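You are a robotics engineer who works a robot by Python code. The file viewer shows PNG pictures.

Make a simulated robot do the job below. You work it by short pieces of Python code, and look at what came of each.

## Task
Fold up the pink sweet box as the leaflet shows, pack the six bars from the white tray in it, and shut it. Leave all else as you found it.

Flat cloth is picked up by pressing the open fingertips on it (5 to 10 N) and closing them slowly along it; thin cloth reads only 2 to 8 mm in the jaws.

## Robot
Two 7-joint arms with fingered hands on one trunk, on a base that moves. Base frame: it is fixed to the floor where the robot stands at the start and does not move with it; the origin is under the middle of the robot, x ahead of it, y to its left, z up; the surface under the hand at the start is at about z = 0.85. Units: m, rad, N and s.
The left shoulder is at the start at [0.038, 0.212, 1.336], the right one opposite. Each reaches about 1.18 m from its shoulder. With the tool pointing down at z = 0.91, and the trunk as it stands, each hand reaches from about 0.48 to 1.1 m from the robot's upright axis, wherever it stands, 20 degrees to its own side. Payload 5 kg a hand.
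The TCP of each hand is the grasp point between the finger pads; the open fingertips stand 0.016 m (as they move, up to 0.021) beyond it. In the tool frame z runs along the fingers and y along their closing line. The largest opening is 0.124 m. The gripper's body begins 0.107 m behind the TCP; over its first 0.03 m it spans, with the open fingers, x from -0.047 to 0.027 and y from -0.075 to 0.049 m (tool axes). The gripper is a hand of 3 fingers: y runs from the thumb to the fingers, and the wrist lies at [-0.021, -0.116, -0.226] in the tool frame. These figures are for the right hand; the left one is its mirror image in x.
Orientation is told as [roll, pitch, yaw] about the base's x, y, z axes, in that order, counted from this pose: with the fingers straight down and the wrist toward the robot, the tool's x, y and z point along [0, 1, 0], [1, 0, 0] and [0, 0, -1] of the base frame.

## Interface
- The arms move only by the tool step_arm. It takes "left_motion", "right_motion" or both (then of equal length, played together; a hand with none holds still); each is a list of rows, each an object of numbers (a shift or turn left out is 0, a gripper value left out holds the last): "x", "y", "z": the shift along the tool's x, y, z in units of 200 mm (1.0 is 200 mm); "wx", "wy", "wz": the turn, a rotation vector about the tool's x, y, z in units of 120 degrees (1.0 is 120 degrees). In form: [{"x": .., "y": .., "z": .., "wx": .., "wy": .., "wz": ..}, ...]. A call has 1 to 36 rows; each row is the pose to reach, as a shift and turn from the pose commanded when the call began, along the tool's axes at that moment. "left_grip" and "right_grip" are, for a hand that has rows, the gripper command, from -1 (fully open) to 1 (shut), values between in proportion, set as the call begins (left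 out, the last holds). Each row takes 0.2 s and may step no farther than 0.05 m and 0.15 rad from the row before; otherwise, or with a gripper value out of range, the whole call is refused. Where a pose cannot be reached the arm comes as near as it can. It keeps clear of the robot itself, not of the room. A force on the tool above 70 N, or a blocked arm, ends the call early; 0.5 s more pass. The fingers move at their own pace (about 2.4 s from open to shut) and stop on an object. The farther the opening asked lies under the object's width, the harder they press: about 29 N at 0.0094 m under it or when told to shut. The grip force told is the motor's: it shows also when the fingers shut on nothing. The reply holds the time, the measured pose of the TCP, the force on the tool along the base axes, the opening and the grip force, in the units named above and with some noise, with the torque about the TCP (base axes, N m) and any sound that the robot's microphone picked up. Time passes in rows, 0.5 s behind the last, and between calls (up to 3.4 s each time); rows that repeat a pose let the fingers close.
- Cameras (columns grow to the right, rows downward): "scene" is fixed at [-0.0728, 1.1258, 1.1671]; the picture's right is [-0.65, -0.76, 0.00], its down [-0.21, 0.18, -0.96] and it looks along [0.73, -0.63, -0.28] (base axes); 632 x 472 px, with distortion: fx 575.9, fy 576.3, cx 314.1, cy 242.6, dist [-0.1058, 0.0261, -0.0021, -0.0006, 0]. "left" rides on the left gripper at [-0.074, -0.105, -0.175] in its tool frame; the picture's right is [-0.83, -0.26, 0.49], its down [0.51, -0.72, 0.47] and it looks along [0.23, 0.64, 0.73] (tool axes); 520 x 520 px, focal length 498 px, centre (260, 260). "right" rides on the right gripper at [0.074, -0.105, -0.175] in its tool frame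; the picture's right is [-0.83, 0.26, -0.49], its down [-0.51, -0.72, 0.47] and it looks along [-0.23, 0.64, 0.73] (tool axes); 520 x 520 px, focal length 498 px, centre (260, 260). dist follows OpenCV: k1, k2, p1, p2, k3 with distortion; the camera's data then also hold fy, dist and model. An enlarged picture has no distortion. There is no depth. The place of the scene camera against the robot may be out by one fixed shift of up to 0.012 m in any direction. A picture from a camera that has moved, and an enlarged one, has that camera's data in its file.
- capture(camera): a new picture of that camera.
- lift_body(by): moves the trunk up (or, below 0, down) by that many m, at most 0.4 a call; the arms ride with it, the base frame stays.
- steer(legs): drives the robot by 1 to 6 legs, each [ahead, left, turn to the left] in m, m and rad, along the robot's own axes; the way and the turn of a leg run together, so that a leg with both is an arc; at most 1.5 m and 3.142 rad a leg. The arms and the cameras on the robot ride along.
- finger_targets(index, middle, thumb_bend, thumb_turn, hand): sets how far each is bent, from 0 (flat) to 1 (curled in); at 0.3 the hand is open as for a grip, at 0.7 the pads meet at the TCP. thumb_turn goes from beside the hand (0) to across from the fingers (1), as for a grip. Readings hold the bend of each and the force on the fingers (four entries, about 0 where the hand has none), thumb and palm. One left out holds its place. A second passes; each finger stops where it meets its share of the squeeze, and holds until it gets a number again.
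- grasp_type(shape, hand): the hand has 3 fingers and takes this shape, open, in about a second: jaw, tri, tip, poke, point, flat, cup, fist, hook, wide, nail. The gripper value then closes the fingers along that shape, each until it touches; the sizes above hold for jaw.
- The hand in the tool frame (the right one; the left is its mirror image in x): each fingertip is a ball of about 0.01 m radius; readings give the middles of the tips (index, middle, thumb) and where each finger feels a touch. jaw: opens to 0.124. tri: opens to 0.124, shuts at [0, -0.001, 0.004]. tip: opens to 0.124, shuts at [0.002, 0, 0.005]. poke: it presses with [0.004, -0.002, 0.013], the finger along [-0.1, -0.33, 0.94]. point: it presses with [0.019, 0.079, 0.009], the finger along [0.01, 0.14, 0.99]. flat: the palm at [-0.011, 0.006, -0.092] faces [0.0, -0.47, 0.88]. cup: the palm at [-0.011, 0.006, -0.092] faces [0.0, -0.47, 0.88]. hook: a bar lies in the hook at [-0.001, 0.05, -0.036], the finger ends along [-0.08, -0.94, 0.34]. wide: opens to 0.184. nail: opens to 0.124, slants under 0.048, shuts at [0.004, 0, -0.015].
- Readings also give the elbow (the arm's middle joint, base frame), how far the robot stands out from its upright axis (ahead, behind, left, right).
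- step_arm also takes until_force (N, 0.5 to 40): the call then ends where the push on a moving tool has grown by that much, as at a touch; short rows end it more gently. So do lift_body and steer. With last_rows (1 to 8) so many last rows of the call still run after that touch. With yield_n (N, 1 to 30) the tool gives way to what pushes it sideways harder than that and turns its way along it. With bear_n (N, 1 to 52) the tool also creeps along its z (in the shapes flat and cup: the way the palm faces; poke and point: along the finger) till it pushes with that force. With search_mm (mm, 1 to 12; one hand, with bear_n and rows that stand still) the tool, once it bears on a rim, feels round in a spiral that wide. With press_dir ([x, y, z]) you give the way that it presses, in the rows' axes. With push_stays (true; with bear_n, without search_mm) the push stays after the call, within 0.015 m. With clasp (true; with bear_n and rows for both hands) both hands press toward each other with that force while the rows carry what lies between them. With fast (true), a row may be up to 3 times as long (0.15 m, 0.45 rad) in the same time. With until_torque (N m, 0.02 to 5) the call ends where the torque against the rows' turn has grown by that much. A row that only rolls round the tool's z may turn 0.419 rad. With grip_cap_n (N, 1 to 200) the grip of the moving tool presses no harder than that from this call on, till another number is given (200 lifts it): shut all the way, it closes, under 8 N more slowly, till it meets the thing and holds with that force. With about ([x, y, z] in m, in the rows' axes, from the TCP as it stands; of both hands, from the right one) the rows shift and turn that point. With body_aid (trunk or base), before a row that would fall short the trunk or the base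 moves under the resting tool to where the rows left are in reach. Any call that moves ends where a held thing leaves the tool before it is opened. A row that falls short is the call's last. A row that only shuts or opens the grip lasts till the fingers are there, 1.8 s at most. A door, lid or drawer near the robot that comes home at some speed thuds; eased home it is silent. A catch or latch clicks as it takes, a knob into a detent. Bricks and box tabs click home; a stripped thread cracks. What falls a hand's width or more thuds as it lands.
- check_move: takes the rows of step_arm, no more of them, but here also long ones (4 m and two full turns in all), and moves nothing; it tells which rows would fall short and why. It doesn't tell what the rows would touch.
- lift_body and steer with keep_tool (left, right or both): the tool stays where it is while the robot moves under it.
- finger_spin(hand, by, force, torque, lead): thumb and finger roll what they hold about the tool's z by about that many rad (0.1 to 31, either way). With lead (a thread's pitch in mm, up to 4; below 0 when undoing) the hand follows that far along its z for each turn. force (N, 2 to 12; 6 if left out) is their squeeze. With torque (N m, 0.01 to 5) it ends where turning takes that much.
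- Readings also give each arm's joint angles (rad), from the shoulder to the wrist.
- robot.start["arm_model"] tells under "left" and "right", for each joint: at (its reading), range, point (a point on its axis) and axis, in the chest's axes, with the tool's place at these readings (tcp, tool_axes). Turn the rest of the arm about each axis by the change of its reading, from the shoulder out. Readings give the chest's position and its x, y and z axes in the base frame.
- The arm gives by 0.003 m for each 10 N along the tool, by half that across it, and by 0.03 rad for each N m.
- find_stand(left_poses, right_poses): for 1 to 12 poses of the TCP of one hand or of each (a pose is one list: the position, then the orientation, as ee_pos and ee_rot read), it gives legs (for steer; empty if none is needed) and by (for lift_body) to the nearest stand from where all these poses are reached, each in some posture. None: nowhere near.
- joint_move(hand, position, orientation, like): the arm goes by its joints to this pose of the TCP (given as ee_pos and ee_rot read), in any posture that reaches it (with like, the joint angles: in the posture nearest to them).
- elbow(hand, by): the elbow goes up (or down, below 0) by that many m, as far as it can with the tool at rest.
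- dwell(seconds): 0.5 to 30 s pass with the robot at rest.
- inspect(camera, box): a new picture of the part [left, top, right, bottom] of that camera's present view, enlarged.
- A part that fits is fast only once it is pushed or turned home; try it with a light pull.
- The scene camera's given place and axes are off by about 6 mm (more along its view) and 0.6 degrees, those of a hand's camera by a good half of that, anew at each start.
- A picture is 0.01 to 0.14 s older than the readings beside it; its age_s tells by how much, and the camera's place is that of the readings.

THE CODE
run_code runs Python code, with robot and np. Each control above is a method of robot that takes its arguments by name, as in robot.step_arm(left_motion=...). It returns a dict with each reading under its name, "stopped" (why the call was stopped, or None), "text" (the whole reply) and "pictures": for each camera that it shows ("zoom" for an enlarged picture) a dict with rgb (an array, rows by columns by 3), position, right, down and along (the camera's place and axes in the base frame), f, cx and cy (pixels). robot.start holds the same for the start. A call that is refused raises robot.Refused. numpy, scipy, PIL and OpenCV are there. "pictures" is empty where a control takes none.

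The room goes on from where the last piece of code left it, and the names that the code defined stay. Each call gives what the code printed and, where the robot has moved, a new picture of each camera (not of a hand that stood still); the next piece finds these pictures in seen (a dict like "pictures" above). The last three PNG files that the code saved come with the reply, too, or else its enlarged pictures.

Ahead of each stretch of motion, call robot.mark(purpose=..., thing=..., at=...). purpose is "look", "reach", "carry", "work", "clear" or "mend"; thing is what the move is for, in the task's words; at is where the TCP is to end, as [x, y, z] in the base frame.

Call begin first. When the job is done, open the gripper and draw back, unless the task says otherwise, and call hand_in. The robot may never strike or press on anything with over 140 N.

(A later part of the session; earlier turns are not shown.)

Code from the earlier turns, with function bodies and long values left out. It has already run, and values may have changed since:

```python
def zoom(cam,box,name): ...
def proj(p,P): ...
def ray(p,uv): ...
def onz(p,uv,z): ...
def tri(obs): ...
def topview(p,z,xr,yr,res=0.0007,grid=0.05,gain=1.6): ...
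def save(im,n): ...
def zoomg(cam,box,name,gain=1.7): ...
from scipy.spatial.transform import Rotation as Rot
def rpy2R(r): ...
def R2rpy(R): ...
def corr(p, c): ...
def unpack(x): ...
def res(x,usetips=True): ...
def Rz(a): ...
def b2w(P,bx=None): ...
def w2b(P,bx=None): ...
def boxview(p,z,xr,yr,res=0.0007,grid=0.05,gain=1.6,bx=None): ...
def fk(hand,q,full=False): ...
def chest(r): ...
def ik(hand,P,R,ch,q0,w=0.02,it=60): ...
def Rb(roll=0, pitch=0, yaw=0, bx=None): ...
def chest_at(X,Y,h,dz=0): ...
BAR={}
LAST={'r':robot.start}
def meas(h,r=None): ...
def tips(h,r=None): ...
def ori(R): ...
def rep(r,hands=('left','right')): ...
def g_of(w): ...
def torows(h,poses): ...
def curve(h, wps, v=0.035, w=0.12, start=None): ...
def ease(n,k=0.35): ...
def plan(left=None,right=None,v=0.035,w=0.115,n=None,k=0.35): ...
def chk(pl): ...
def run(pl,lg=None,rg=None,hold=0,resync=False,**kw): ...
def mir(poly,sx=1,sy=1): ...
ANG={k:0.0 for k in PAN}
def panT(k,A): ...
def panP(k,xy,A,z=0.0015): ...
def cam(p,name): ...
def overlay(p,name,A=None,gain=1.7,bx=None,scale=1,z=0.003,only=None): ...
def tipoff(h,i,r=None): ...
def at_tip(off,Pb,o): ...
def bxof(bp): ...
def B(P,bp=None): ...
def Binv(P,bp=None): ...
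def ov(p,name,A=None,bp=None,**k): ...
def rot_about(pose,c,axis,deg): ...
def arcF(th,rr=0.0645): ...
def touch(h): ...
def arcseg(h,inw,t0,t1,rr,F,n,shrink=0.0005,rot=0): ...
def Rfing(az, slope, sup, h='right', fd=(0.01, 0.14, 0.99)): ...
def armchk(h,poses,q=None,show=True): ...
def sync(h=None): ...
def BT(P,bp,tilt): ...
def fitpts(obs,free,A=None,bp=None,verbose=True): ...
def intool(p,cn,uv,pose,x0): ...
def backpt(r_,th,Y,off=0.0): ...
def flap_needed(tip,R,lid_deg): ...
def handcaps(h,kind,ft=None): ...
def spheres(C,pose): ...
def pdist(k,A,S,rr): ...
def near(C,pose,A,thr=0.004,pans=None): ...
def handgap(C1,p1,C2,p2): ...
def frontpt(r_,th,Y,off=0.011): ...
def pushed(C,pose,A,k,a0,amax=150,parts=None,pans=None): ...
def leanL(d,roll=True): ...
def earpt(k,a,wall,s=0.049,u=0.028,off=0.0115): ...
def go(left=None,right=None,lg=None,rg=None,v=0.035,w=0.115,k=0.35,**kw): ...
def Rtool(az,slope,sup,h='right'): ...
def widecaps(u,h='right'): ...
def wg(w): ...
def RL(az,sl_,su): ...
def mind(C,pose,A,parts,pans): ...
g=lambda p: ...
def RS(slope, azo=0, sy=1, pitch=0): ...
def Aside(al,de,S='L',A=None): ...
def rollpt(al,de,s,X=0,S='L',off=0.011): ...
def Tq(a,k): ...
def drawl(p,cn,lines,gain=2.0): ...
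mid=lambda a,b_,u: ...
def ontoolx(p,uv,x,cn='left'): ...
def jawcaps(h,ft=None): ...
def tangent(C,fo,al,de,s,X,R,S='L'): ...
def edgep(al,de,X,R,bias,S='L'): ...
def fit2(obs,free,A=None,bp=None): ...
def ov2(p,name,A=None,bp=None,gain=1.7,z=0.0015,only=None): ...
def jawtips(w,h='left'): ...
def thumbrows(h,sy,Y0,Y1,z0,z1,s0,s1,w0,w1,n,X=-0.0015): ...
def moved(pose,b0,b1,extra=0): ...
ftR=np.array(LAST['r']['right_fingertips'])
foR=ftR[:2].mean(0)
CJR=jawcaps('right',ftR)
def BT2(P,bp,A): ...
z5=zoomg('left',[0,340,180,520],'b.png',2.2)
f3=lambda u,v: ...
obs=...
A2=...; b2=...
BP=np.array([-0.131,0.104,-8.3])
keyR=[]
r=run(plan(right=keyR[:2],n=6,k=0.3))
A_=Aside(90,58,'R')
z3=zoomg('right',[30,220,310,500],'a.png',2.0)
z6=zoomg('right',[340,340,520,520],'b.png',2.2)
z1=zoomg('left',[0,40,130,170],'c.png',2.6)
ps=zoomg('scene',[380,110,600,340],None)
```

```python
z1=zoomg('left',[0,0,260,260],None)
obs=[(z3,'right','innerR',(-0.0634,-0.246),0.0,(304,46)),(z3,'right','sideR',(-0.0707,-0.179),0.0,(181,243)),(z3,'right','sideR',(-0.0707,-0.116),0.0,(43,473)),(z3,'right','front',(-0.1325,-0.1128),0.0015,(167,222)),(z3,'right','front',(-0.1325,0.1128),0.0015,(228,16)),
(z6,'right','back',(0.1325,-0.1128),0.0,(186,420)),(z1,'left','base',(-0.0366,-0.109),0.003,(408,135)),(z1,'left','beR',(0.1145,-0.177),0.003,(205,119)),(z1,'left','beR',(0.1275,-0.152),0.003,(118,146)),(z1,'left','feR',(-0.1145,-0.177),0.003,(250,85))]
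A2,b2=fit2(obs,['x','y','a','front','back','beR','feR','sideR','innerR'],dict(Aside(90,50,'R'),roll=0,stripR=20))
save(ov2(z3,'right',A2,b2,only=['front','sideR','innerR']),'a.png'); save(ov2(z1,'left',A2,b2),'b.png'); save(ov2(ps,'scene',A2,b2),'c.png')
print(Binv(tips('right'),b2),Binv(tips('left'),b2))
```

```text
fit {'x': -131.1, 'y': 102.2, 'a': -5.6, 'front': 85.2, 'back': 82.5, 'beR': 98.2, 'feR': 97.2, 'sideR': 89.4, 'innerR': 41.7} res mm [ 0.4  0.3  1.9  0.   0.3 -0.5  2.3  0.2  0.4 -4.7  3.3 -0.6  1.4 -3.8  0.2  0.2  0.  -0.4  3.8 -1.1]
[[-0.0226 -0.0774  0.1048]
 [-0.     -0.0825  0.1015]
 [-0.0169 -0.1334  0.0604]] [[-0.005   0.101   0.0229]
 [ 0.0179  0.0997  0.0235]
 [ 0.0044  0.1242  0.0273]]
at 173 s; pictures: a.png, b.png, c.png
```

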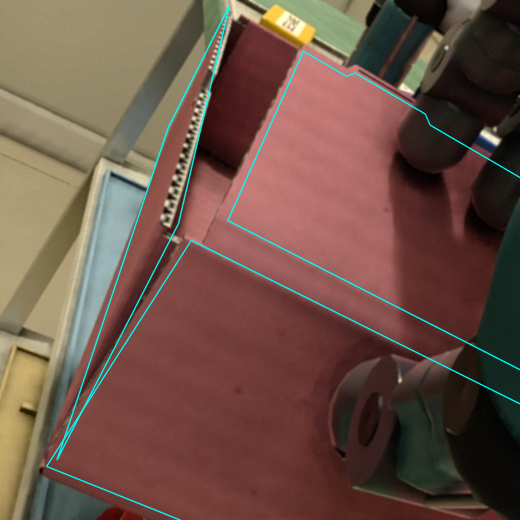

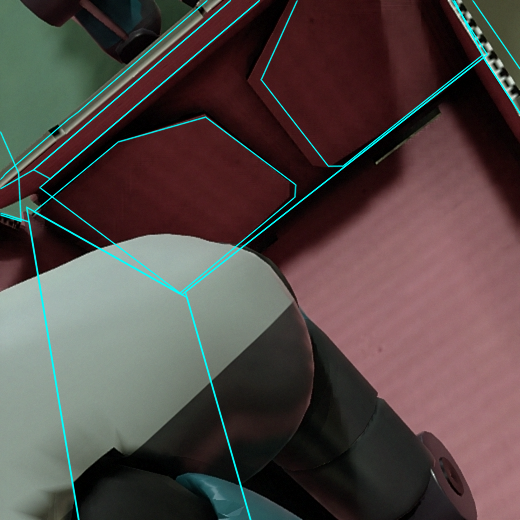

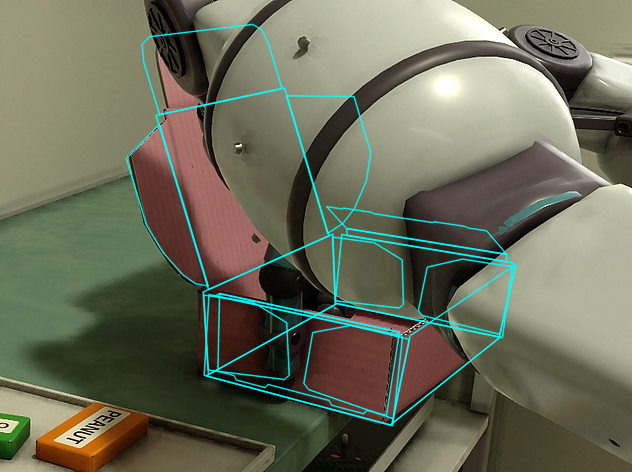

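```python
def BT2(P,bp,A):
    c=np.array([0,-0.116 if A.get('roll',0)>=0 else 0.1175,0]); Q=(np.asarray(P)-c)@Rot.from_euler('xy',[A.get('roll',0),A.get('pitch',0)],degrees=True).as_matrix().T+c+[0,0,A.get('dz',0)/1000]
    return BT(Q,bp,A.get('tilt',0))
save(np.clip(ps['rgb']*1.7,0,255).astype(np.uint8),'d.png')
obs2=obs+[(ps,'scene','sideL',(-0.0707,0.116),0.0,(382,425)),(ps,'scene','sideL',(0.0707,0.116),0.0,(197,372)),(ps,'scene','sideL',(0.0707,0.179),0.0,(200,291)),(ps,'scene','sideL',(-0.0707,0.179),0.0,(389,336))]
for fr in(['x','y','a','front','back','beR','feR','sideR','innerR'],['x','y','a','front','back','beR','feR','sideR','innerR','pitch','roll','dz']):
    A2,b2=fit2(obs2,fr,dict(Aside(90,50,'R'),roll=0.01,stripR=10))
save(ov2(z3,'right',A2,b2,only=['front','sideR','innerR']),'a.png'); save(ov2(z1,'left',A2,b2),'b.png'); save(ov2(ps,'scene',A2,b2),'c.png')
```

```text
fit {'x': -127.9, 'y': 102.3, 'a': -6.9, 'front': 83.3, 'back': 83.1, 'beR': 97.4, 'feR': 99.7, 'sideR': 88.2, 'innerR': 52.6} res mm [ 2.2  1.   2.4 -0.1  1.3 -1.8  1.2 -1.2  3.6 -3.2  3.9  0.2  1.3 -2.7  0.4  0.3  0.1 -0.7  4.3 -1.3 -0.3 -0.4 -0.3  0.8  0.9  1.2  1.4 -0.5]
fit {'x': -127.4, 'y': 103.4, 'a': -6.8, 'front': 83.9, 'back': 82.3, 'beR': 95.9, 'feR': 96.6, 'sideR': 91.3, 'innerR': 48.1, 'pitch': -0.9, 'roll': 0.4, 'dz': -1.5} res mm [ 0.6  0.4  1.2 -0.   0.9 -0.2  0.1  0.8  2.8 -2.6  3.6  0.1  2.2 -0.4  0.3  0.2  0.1 -0.5  4.5 -0.9 -0.9  0.9 -0.9  0.   1.4  0.4  2.   0.9]
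at 173 s; pictures: a.png, b.png, c.png
```

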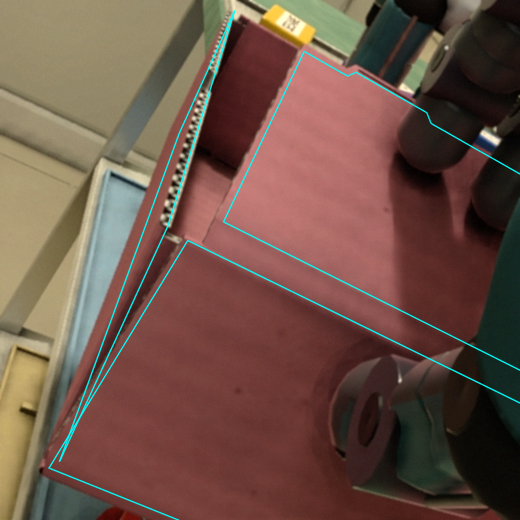

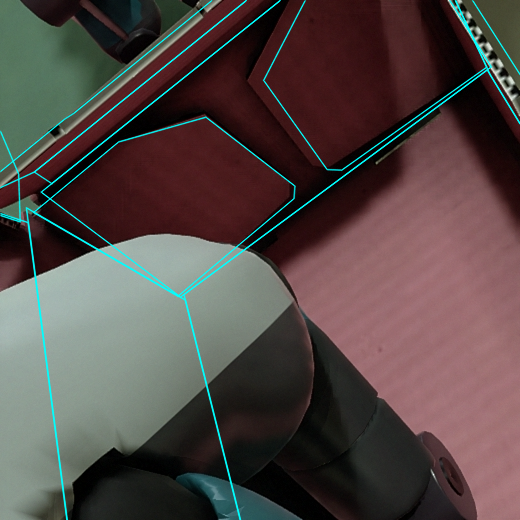

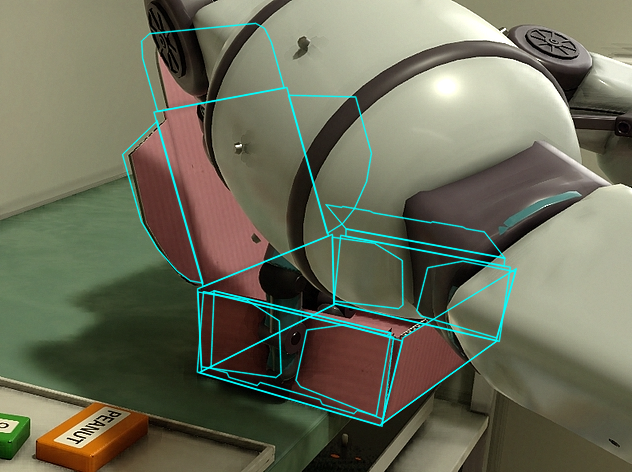

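```python
BP=np.array([-0.128,0.103,-6.9]); ya=BP[2]; ANG.update(front=84,back=83.5,lid=-12,dustR=85,feR=90,beR=90)
p1=at_tip(ftR[2],B((-0.008,-0.1285,0.044)),RS(55,0,-1))
r=run(plan(right=[p1],n=4,k=0.3))
print(Binv(tips('right')),touch('right'),r['left_force'],r['right_fingertips'])
z1=zoomg('left',[0,0,260,260],'a.png',2.2); z3=zoomg('right',[0,140,380,520],None); A_=Aside(90,88,'R')
save(ov2(z3,'right',A_,only=['front','sideR','innerR']),'b.png')
```

```text
t 173.8 stopped: None | []
  right P [-0.1471  0.0003  0.0663] rpy [34.6 -5.  81.4] F [-0.8 -0.1  2.9] open 0.045 gf 0.0 ff [0.1, 2.4, 0.1, 0.0, 0.0, 0.0] elbow [-0.56 -0.36  0.08]
   ["right joints allow a turn about the tool's z of: [2.618, -2.443]"]
[[-0.0158 -0.0752  0.0805]
 [ 0.0077 -0.0743  0.0807]
 [-0.0062 -0.1294  0.0446]] [None, [-0.0153, 0.0296, 0.0162], None] [-1.0, 4.6, 14.7] [[0.0093, 0.0319, 0.005], [-0.0142, 0.0328, 0.0054], [-0.0004, -0.0331, 0.0034]]
at 174 s; pictures: scene, right, a.png, b.png
```

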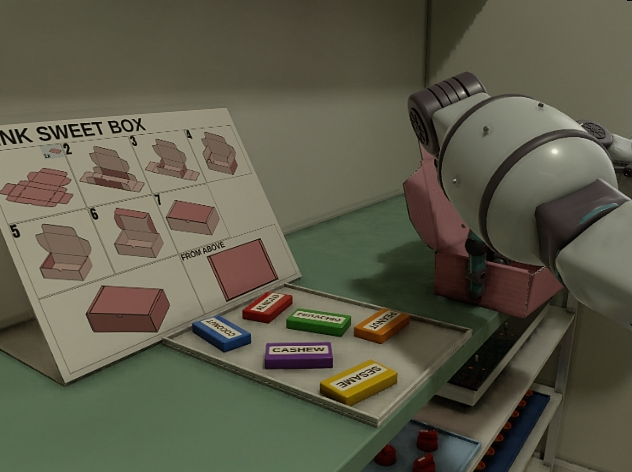

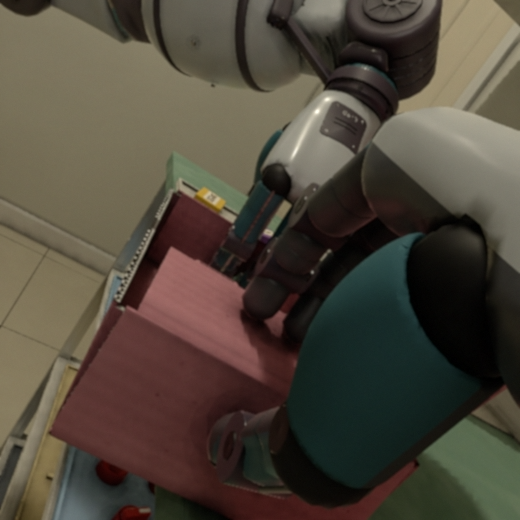

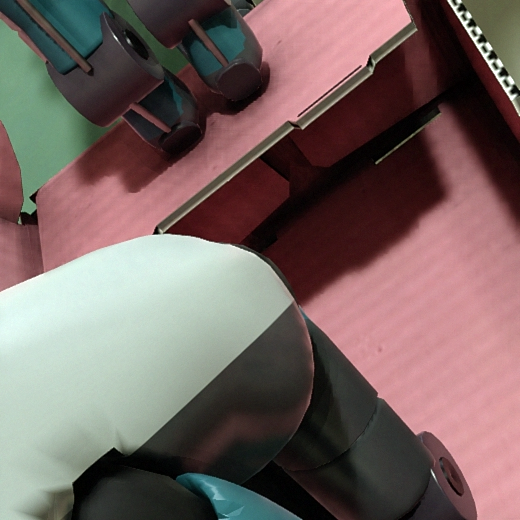

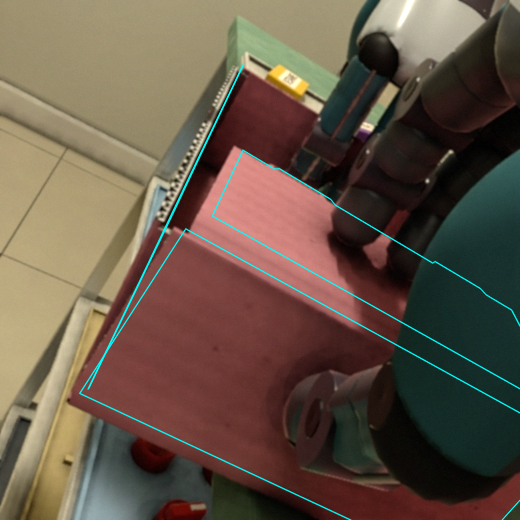

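```python
rows=thumbrows('right',-1,0.1285,0.128,0.044,0.034,55,86,0.045,0.031,6,X=-0.007)
r=run({'right':rows},rg=0.031,grip_cap_n=200)
print(Binv(tips('right')),touch('right'),r['left_force'])
z1=zoomg('left',[0,0,260,260],'a.png',2.2); z3=zoomg('right',[0,140,380,520],None); A_=Aside(90,145,'R')
save(ov2(z3,'right',A_,only=['front','sideR','innerR']),'b.png')
```

```text
t 175.4 stopped: None | []
  right P [-0.1456  0.0025  0.0392] rpy [ 4.1 -0.4 82.8] F [-0.2  0.   1.4] open 0.0462 gf 0.1 ff [0.1, 2.0, 0.1, 0.0, 0.0, 0.1] elbow [-0.48 -0.38  0.12]
   ["right joints allow a turn about the tool's z of: [2.793, -2.967]"]
[[-0.014  -0.0684  0.0365]
 [ 0.011  -0.0689  0.037 ]
 [-0.0052 -0.1347  0.0335]] [None, [-0.0199, 0.0284, 0.0139], None] [0.3, 4.5, 14.6]
at 175 s; pictures: scene, right, a.png, b.png
```

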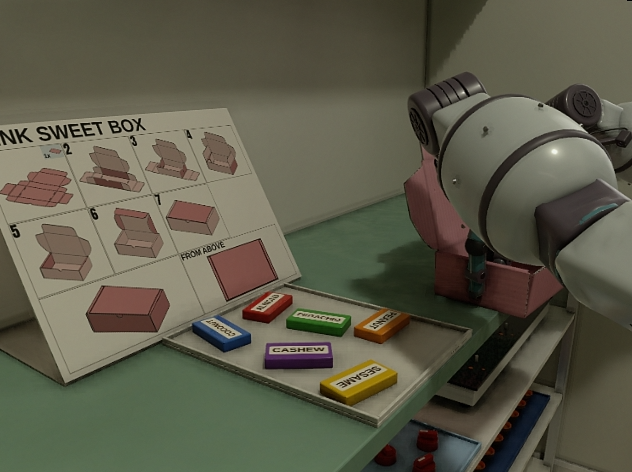

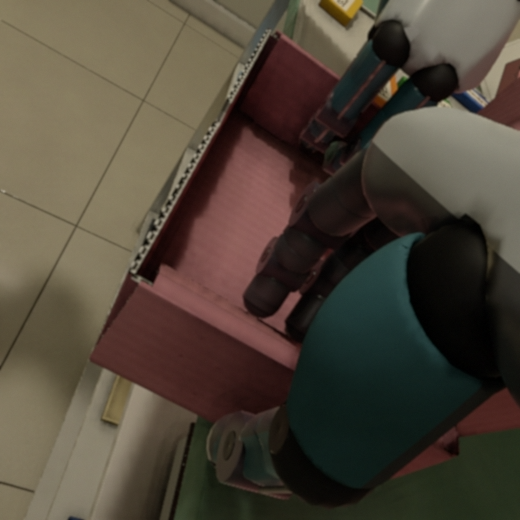

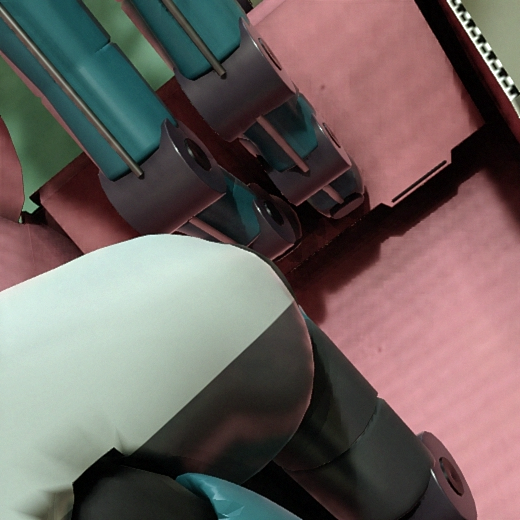

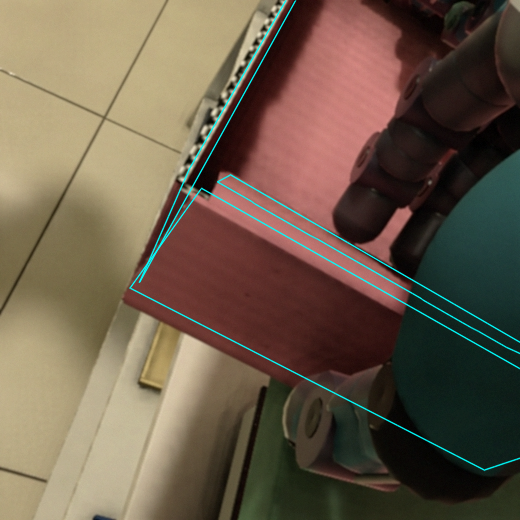

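```python
p1=(B((-0.006,-0.1135,0.038)),RS(83,0,-1))
r=run(plan(right=[p1],n=3,k=0.0),rg=wg(0.004),hold=2)
print(Binv(tips('right')),touch('right'),r['left_force'])
z1=zoomg('left',[90,0,260,170],'a.png',2.6); z3=zoomg('right',[60,200,260,400],'b.png',2.0)
```

```text
t 176.8 stopped: None | []
  right P [-0.1483 -0.009   0.0384] rpy [ 6.7 -0.6 83.1] F [0.4 3.5 0.4] open 0.0329 gf 5.4 ff [2.1, 1.1, 0.0, 0.0, 0.7, 0.0] elbow [-0.49 -0.39  0.12]
   ["right joints allow a turn about the tool's z of: [2.967, -2.793]"]
[[-0.0157 -0.0827  0.0374]
 [ 0.0097 -0.0818  0.038 ]
 [-0.0065 -0.1291  0.0344]] [[0.0084, 0.0227, 0.0079], [-0.016, 0.0228, 0.0077], [0.0007, -0.006, 0.0032]] [0.3, 3.2, 15.0]
at 177 s; pictures: scene, right, a.png, b.png
```

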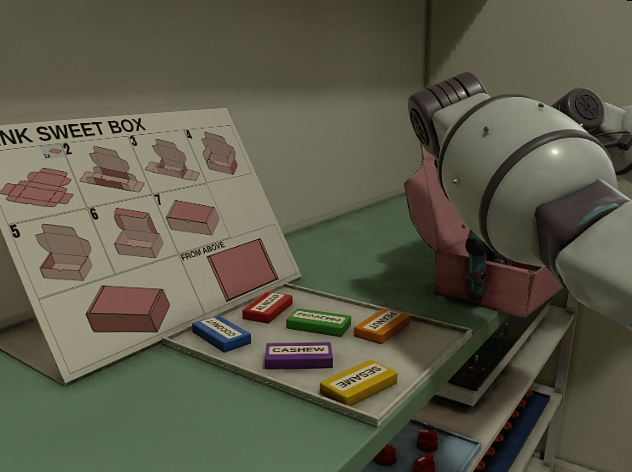

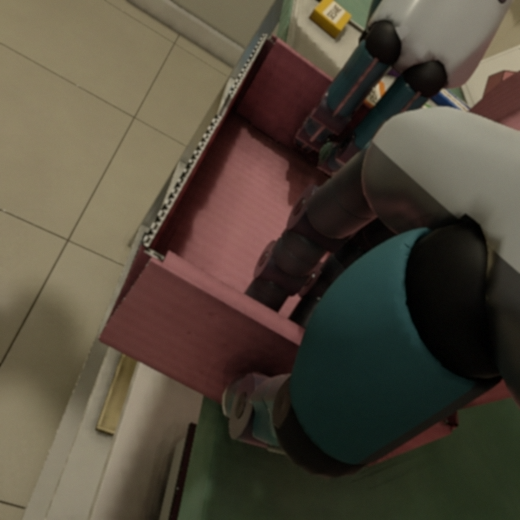

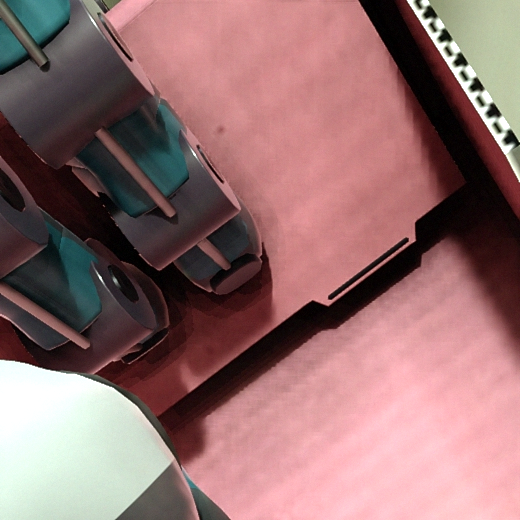

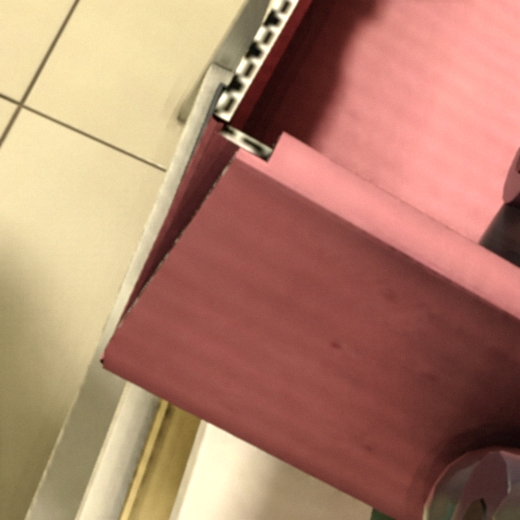

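```python
r=robot.dwell(seconds=1.0); rep(r); print(Binv(tips('right')),touch('right'))
z1=zoomg('left',[90,0,260,170],'a.png',2.6); z3=zoomg('right',[60,200,260,400],'b.png',2.0)
```

```text
t 177.8 stopped: None | []
  left P [-0.1171  0.2122  0.0291] rpy [  8.6  -1.2 -97.7] F [ 1.   2.4 13.5] open 0.0117 gf 20.3 ff [12.2, 2.8, 0.0, 0.0, 18.4, 0.1] elbow [-0.43  0.54  0.16]
  right P [-0.1485 -0.0108  0.0372] rpy [ 6.6 -0.7 82.9] F [-0.9 -2.3 -0.8] open 0.0274 gf 13.7 ff [2.7, 0.6, 0.0, 0.0, 5.4, 0.0] elbow [-0.5  -0.39  0.12]
[[-0.0157 -0.0894  0.0363]
 [ 0.009  -0.0886  0.0358]
 [-0.0074 -0.1285  0.0333]] [[0.0091, 0.0177, 0.0071], [-0.0158, 0.0181, 0.0068], [0.0015, -0.0045, 0.0026]]
at 178 s; pictures: scene, right, a.png, b.png
```

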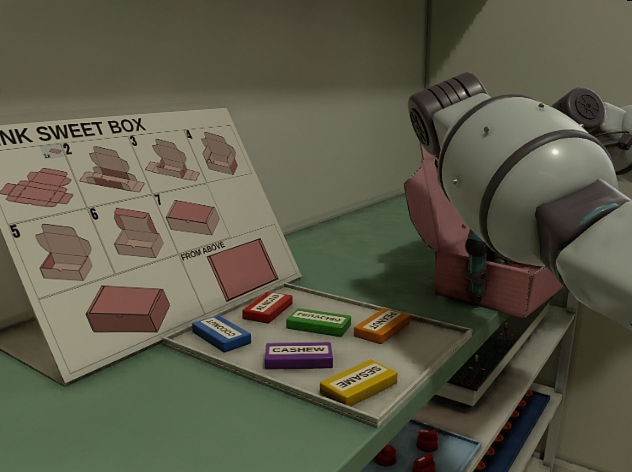

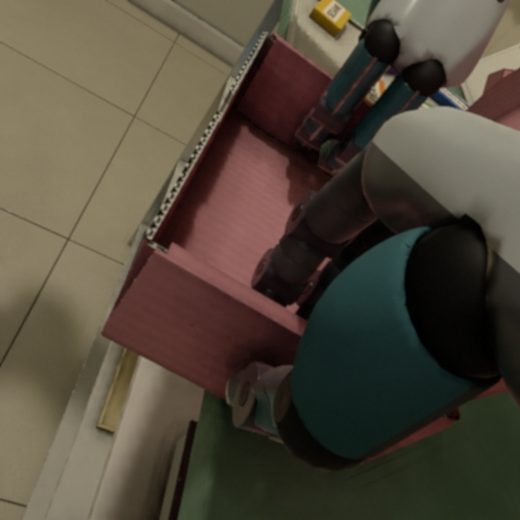

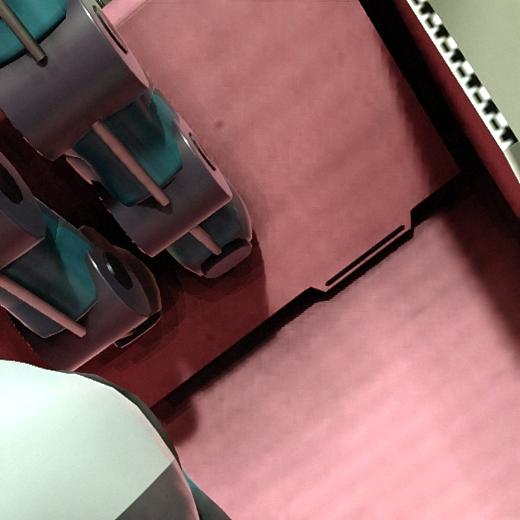

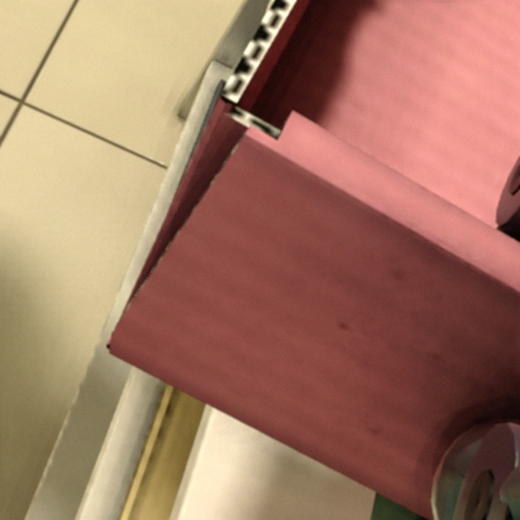

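```python
p1=(B((-0.005,-0.1145,0.0385)),RS(80,0,-1))
r=run(plan(right=[p1],n=12,k=0.0),rg=0.0,grip_cap_n=22)
print(Binv(tips('right')),touch('right'),r['left_force'])
z1=zoomg('left',[90,0,260,170],'a.png',2.6)
```

```text
t 180.8 stopped: None | []
  right P [-0.1467 -0.0123  0.0383] rpy [ 9.9 -1.3 82.7] F [-1.2 -5.   0. ] open 0.0209 gf 21.7 ff [8.5, 3.2, 0.0, 0.0, 17.3, 0.0] elbow [-0.51 -0.39  0.12]
   ["right joints allow a turn about the tool's z of: [2.793, -2.793]"]
[[-0.0129 -0.0948  0.0378]
 [ 0.0116 -0.0944  0.038 ]
 [-0.0052 -0.1251  0.035 ]] [[0.0078, 0.0146, 0.0042], [-0.0161, 0.0143, 0.0034], [-0.0001, -0.0026, 0.0023]] [-0.2, 5.0, 14.0]
at 181 s; pictures: scene, right, a.png
```

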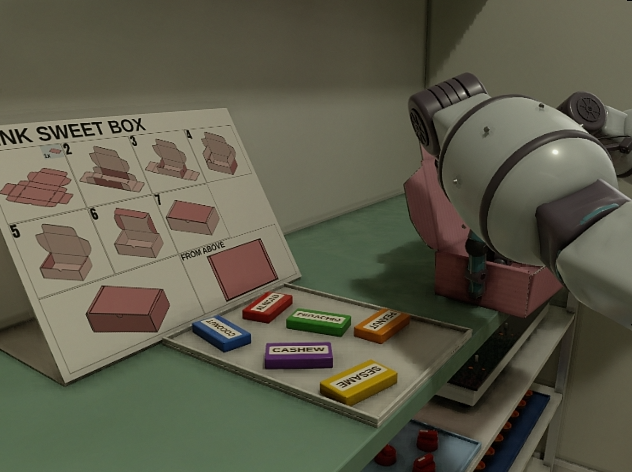

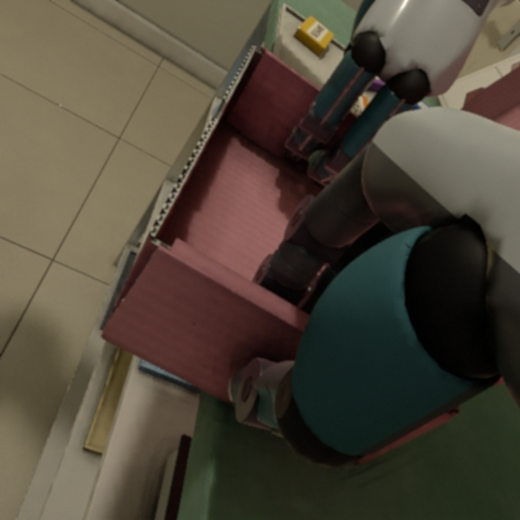

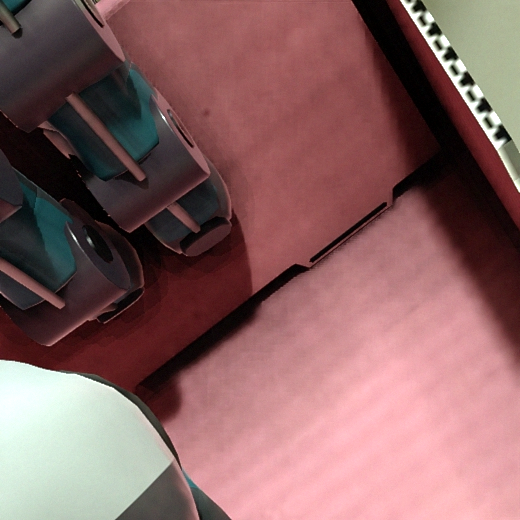

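```python
p1=(B((-0.005,-0.1185,0.0415)),RS(71,0,-1))
r=run(plan(right=[p1],n=4,k=0.3),hold=3)
print(Binv(tips('right')),touch('right'),r['left_force'])
z1=zoomg('left',[90,0,260,170],'a.png',2.6); z3=zoomg('right',[60,200,260,400],'b.png',2.0)
```

```text
t 182.3 stopped: None | []
  right P [-0.1471 -0.0173  0.0405] rpy [18.6 -2.2 82.4] F [ 0.3 -3.2 -1.1] open 0.0174 gf 22.2 ff [9.6, 3.8, 0.1, 0.0, 16.6, 0.1] elbow [-0.53 -0.39  0.11]
   ["right joints allow a turn about the tool's z of: [2.793, -2.618]"]
[[-0.0139 -0.1025  0.043 ]
 [ 0.0112 -0.1017  0.0442]
 [-0.0045 -0.1268  0.0381]] [[0.0087, 0.0133, 0.0018], [-0.0156, 0.0126, 0.0008], [0.0002, 0.0024, 0.0033]] [0.0, 4.7, 13.3]
at 182 s; pictures: scene, right, a.png, b.png
```

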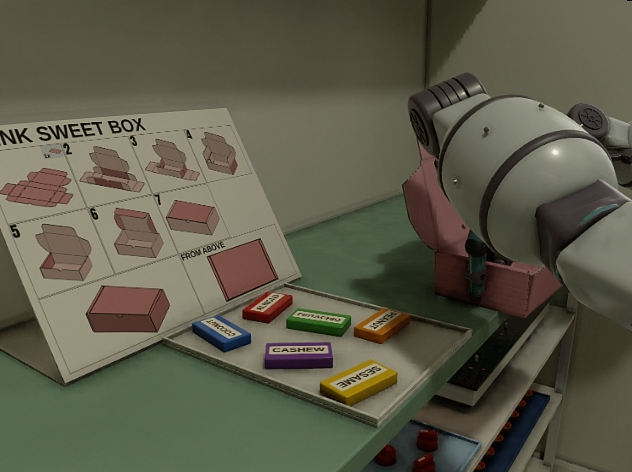

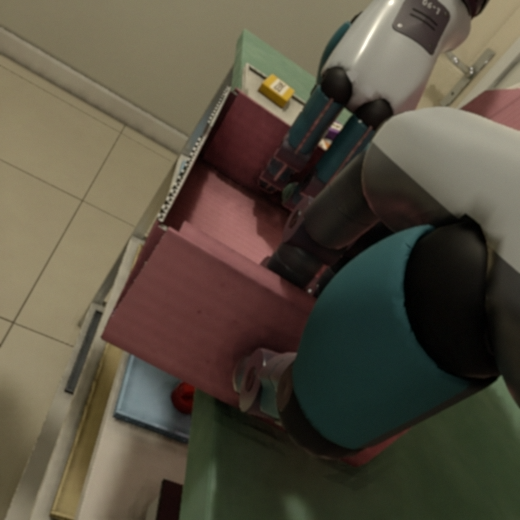

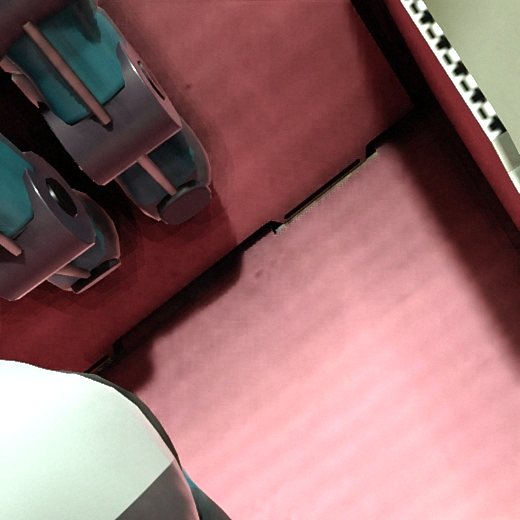

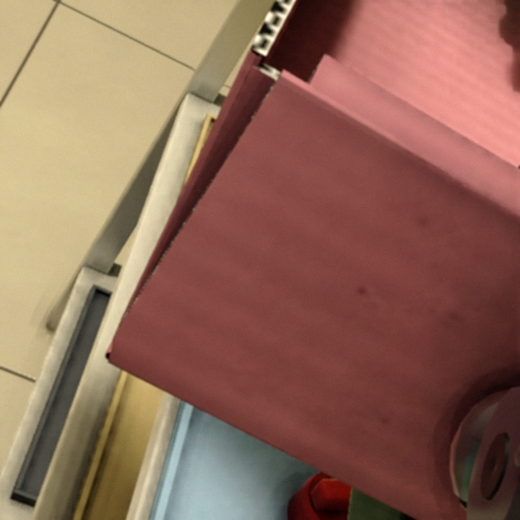

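```python
wp=[(B((-0.004,-0.118,0.034)),RS(88,0,-1)),(B((-0.004,-0.1175,0.023)),RS(96,0,-1))]
r=run(plan(right=wp,n=8,k=0.3),hold=1)
print(Binv(tips('right')),touch('right'),r['left_force'])
z1=zoomg('left',[90,0,260,170],'a.png',2.6)
```

```text
t 184.3 stopped: None | ['heard: click, click']
  right P [-0.1463 -0.0134  0.0318] rpy [-5.3  0.6 82.7] F [-2.  -2.9 21.1] open 0.0161 gf 21.9 ff [11.4, 4.6, 0.0, 0.0, 20.8, 0.1] elbow [-0.46 -0.38  0.14]
   ["right joints allow a turn about the tool's z of: [2.967, -2.967]", 'heard: click, click']
[[-0.0126 -0.1013  0.0278]
 [ 0.0113 -0.1003  0.0269]
 [-0.0042 -0.1247  0.0322]] [[0.0082, 0.0098, 0.0034], [-0.0153, 0.0109, 0.0032], [0.0001, 0.0012, 0.001]] [3.7, 4.4, 13.4]
at 184 s; pictures: scene, right, a.png
```

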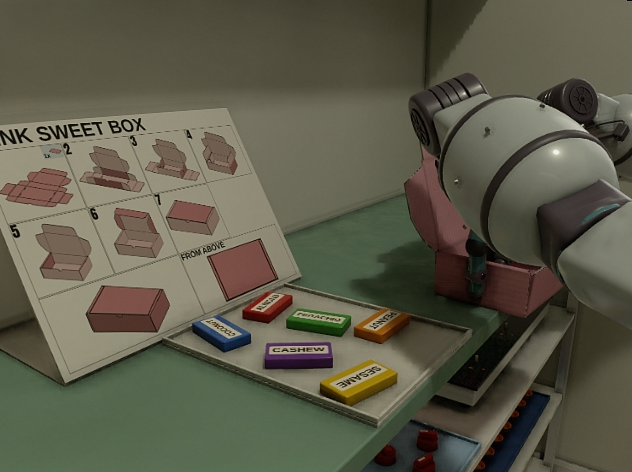

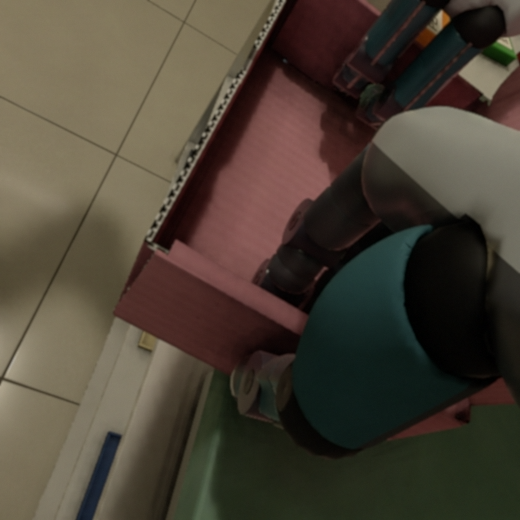

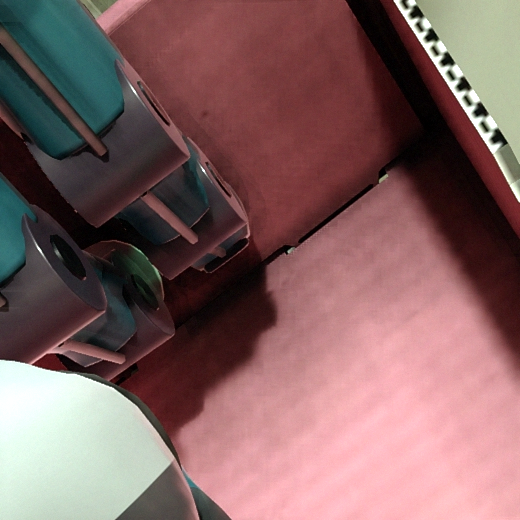

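```python
ANG.update(sideR=90,stripR=90,innerR=90,dustR=65)
BP0=np.array([-0.129,0.102,-7.2]); BP1=np.array([-0.035,0.03,0.0]); BP=BP0.copy()
Pl,Rl=meas('left'); Pl=w2b(Pl)+[0,0,0.0025]; Pr,Rr=meas('right'); Pr=w2b(Pr)+[0,0,0.003]
eyb=B((0,1,0))-B((0,0,0))
Pl=Pl+0.001*eyb; Pr=Pr-0.001*eyb
n=9; L=[];Rr_=[]
for i,u in enumerate(np.r_[0,ease(n,0.8)]):
    b=BP0+(BP1-BP0)*u
    p=moved((Pl,Rl),BP0,b); L.append((b2w(p[0]),p[1])); p=moved((Pr,Rr),BP0,b); Rr_.append((b2w(p[0]),p[1]))
armchk('left',[(w2b(L[-1][0]),L[-1][1])]); armchk('right',[(w2b(Rr_[-1][0]),Rr_[-1][1])])
robot.mark(purpose='carry',thing='the box, back onto the table',at=list(L[-1][0]))
r=run({'left':L,'right':Rr_})
BP=BP1.copy(); ya=0.0
print(touch('left'),touch('right'))
ps=robot.inspect(camera='scene',box=[340,110,600,340])['pictures']['zoom']; save(ov2(ps,'scene',ANG),'a.png')
z1=zoomg('left',[0,0,520,520],None); z3=zoomg('right',[0,0,520,520],None)
save(ov2(z1,'left',ANG),'b.png'); save(ov2(z3,'right',ANG),'c.png')
```

```text
left [-0.037  0.141  0.031] err 0.000 0.000 marg 0.68 [ 1.18  0.58 -1.03  1.59  1.35 -1.33 -0.77] elbow [-0.34  0.53  0.24] wrist [-0.02  0.22  0.27]
right [-0.038 -0.088  0.035] err 0.000 0.000 marg 0.68 [ 1.12  0.72 -0.93  1.58  1.48 -1.33 -0.95] elbow [-0.39 -0.43  0.25] wrist [-0.02 -0.18  0.27]
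t 186.8 stopped: None | []
  left P [-0.0354  0.1392  0.0298] rpy [  8.7  -0.2 -90.5] F [ 1.1  3.  -0.1] open 0.0121 gf 20.1 ff [10.0, 2.1, 0.0, 0.1, 15.5, 0.0] elbow [-0.36  0.46  0.16]
  right P [-0.0356 -0.0894  0.0338] rpy [-5.3 -0.  89.6] F [-0.8 -3.1  0.3] open 0.0144 gf 21.8 ff [9.5, 3.5, 0.1, 0.0, 16.6, 0.1] elbow [-0.4  -0.38  0.18]
   ["left joints allow a turn about the tool's z of: [2.443, -3.142]", "right joints allow a turn about the tool's z of: [3.316, -2.443]"]
[[-0.0079, 0.0041, 0.0042], [0.016, 0.0033, 0.0029], [0.0004, -0.0073, 0.0013]] [[0.0084, 0.0106, 0.0043], [-0.016, 0.0114, 0.0043], [-0.0003, 0.0009, 0.0009]]
at 187 s; pictures: scene, right, left, a.png, b.png, c.png
```

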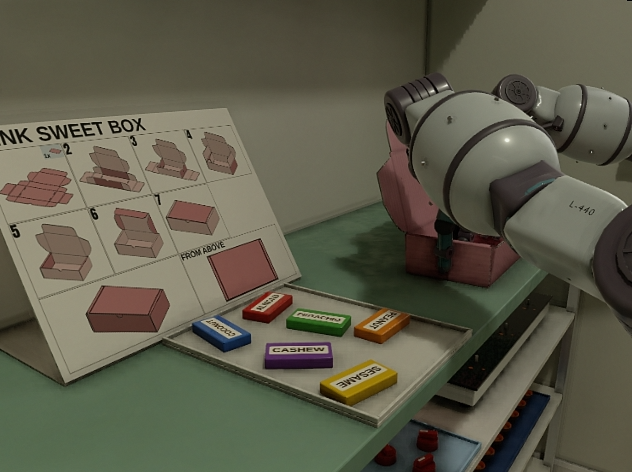

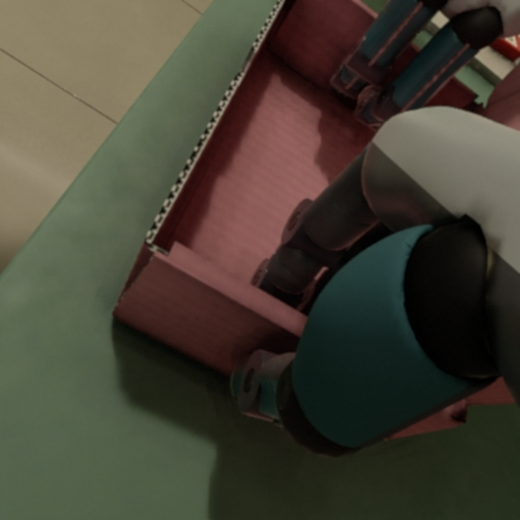

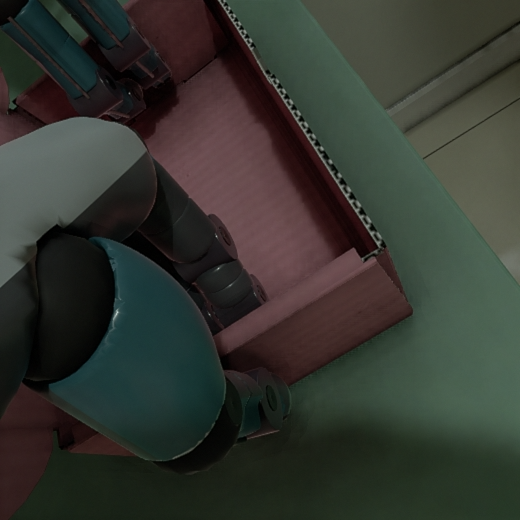

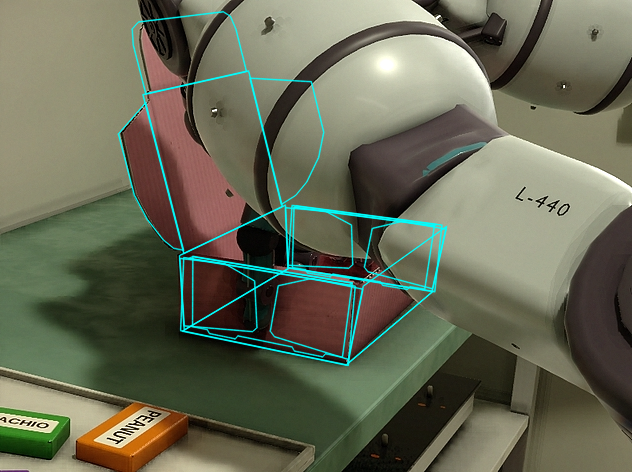

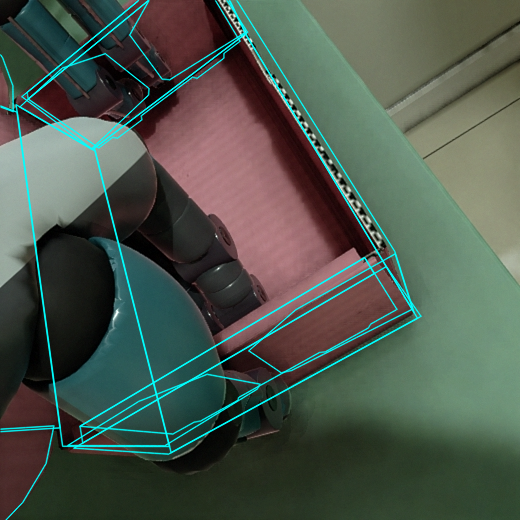

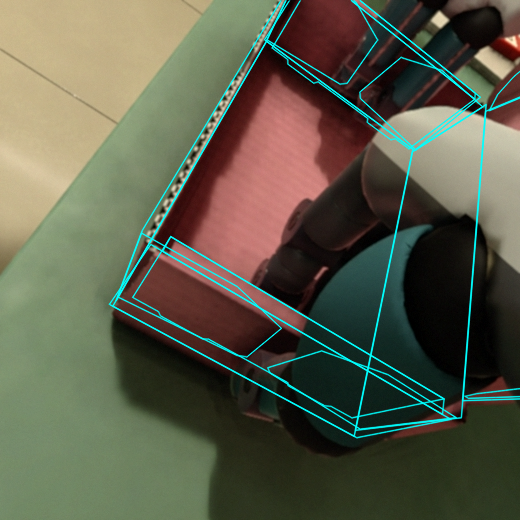

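```python
print(BAR)
BL,BW,BH=0.074,0.039,0.013
def barcorners(c,a,z0=0.003):
    u=np.array([np.cos(np.radians(a)),np.sin(np.radians(a))]); v=np.array([-u[1],u[0]])
    q=[np.array(c)+sx*BL/2*u+sy*BW/2*v for sx,sy in((1,1),(1,-1),(-1,-1),(-1,1))]
    return np.array([[*p,z0+BH] for p in q]),np.array([[*p,z0] for p in q])
def barlines(B_=None,z0=0.003):
    ln=[]
    for k,v in(B_ or BAR).items():
        t,b_=barcorners(v[0],v[1],v[2] if len(v)>2 else z0)
        for i in range(4): ln+=[(t[i],t[(i+1)%4],(0,255,255)),(t[i],b_[i],(0,255,255))]
    return ln
zs1=zoomg('scene',[150,275,340,417],None); zs2=zoomg('scene',[290,290,480,432],None)
save(drawl(zs1,'scene',barlines(),1.5),'a.png'); save(drawl(zs2,'scene',barlines(),1.5),'b.png')
p0=robot.capture(camera='scene')['pictures']['scene']; zs=zoomg('scene',[155,235,475,474-2],None)
save(boxview(cam(zs,'scene'),0.016,(-0.17,0.19),(0.28,0.59),res=0.0005,gain=1.5),'c.png')
```

```text
{'coconut': (array([0.1073, 0.5074]), np.float64(166.50083824475223)), 'almond': (array([0.1137, 0.4083]), np.float64(103.21463090570604)), 'pistachio': (array([0.0276, 0.4097]), np.float64(13.782109990447054)), 'peanut': (array([-0.0445,  0.3718]), np.float64(89.94884072892204)), 'sesame': (array([-0.0948,  0.5112]), np.float64(75.87760288256092)), 'cashew': (array([-0.0064,  0.4978]), np.float64(37.04475497100859))}
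at 187 s; pictures: a.png, b.png, c.png
```

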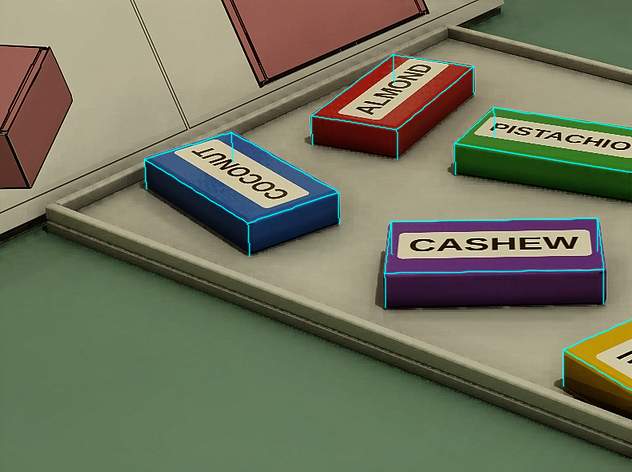

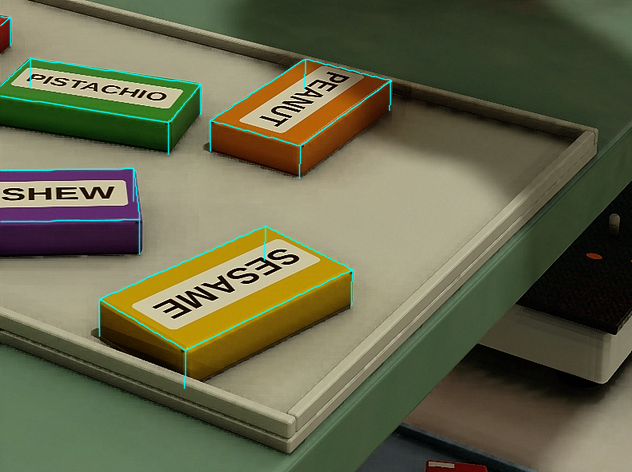

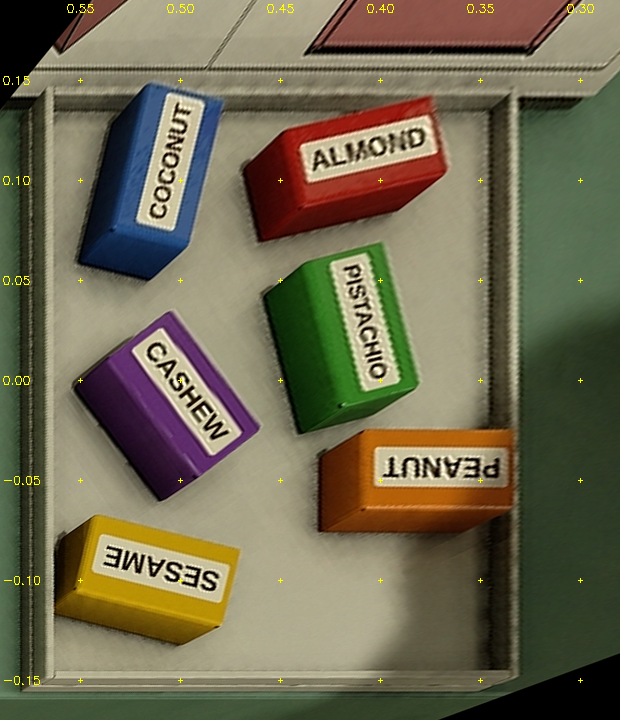

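```python
q2=cam(zs2,'scene'); q1=cam(zs1,'scene'); Z0=b2w(np.zeros(3))[2]
def onzw(q,uv,z): return w2b(onz(q,uv,Z0+z))
c0=onzw(q2,(290,453),0.0); print('front-left foot',c0)
for z in(0.004,0.005,0.008,0.009,0.010,0.011): print(z,np.round(proj(q2,b2w(c0+[0,0,z])),1))
c1=onzw(q1,(47,232),0.0); print('back-left foot',c1)
for z in(0.004,0.009,0.010): print(z,np.round(proj(q1,b2w(c1+[0,0,z])),1))
z7=zoomg('scene',[355,395,405,432],'a.png',1.6); z8=zoomg('scene',[435,315,485,352],'b.png',1.6); z9=zoomg('scene',[155,320,205,357],'c.png',1.6)
```

```text
front-left foot [-0.1446  0.5585  0.    ]
0.004 [290.4 440.8]
0.005 [290.5 437.7]
0.008 [290.8 428.5]
0.009 [290.9 425.4]
0.01 [291.  422.3]
0.011 [291.1 419.3]
back-left foot [0.1554 0.5603 0.    ]
0.004 [ 46.2 222.2]
0.009 [ 45.1 209.9]
0.01 [ 44.9 207.5]
at 187 s; pictures: a.png, b.png, c.png
```

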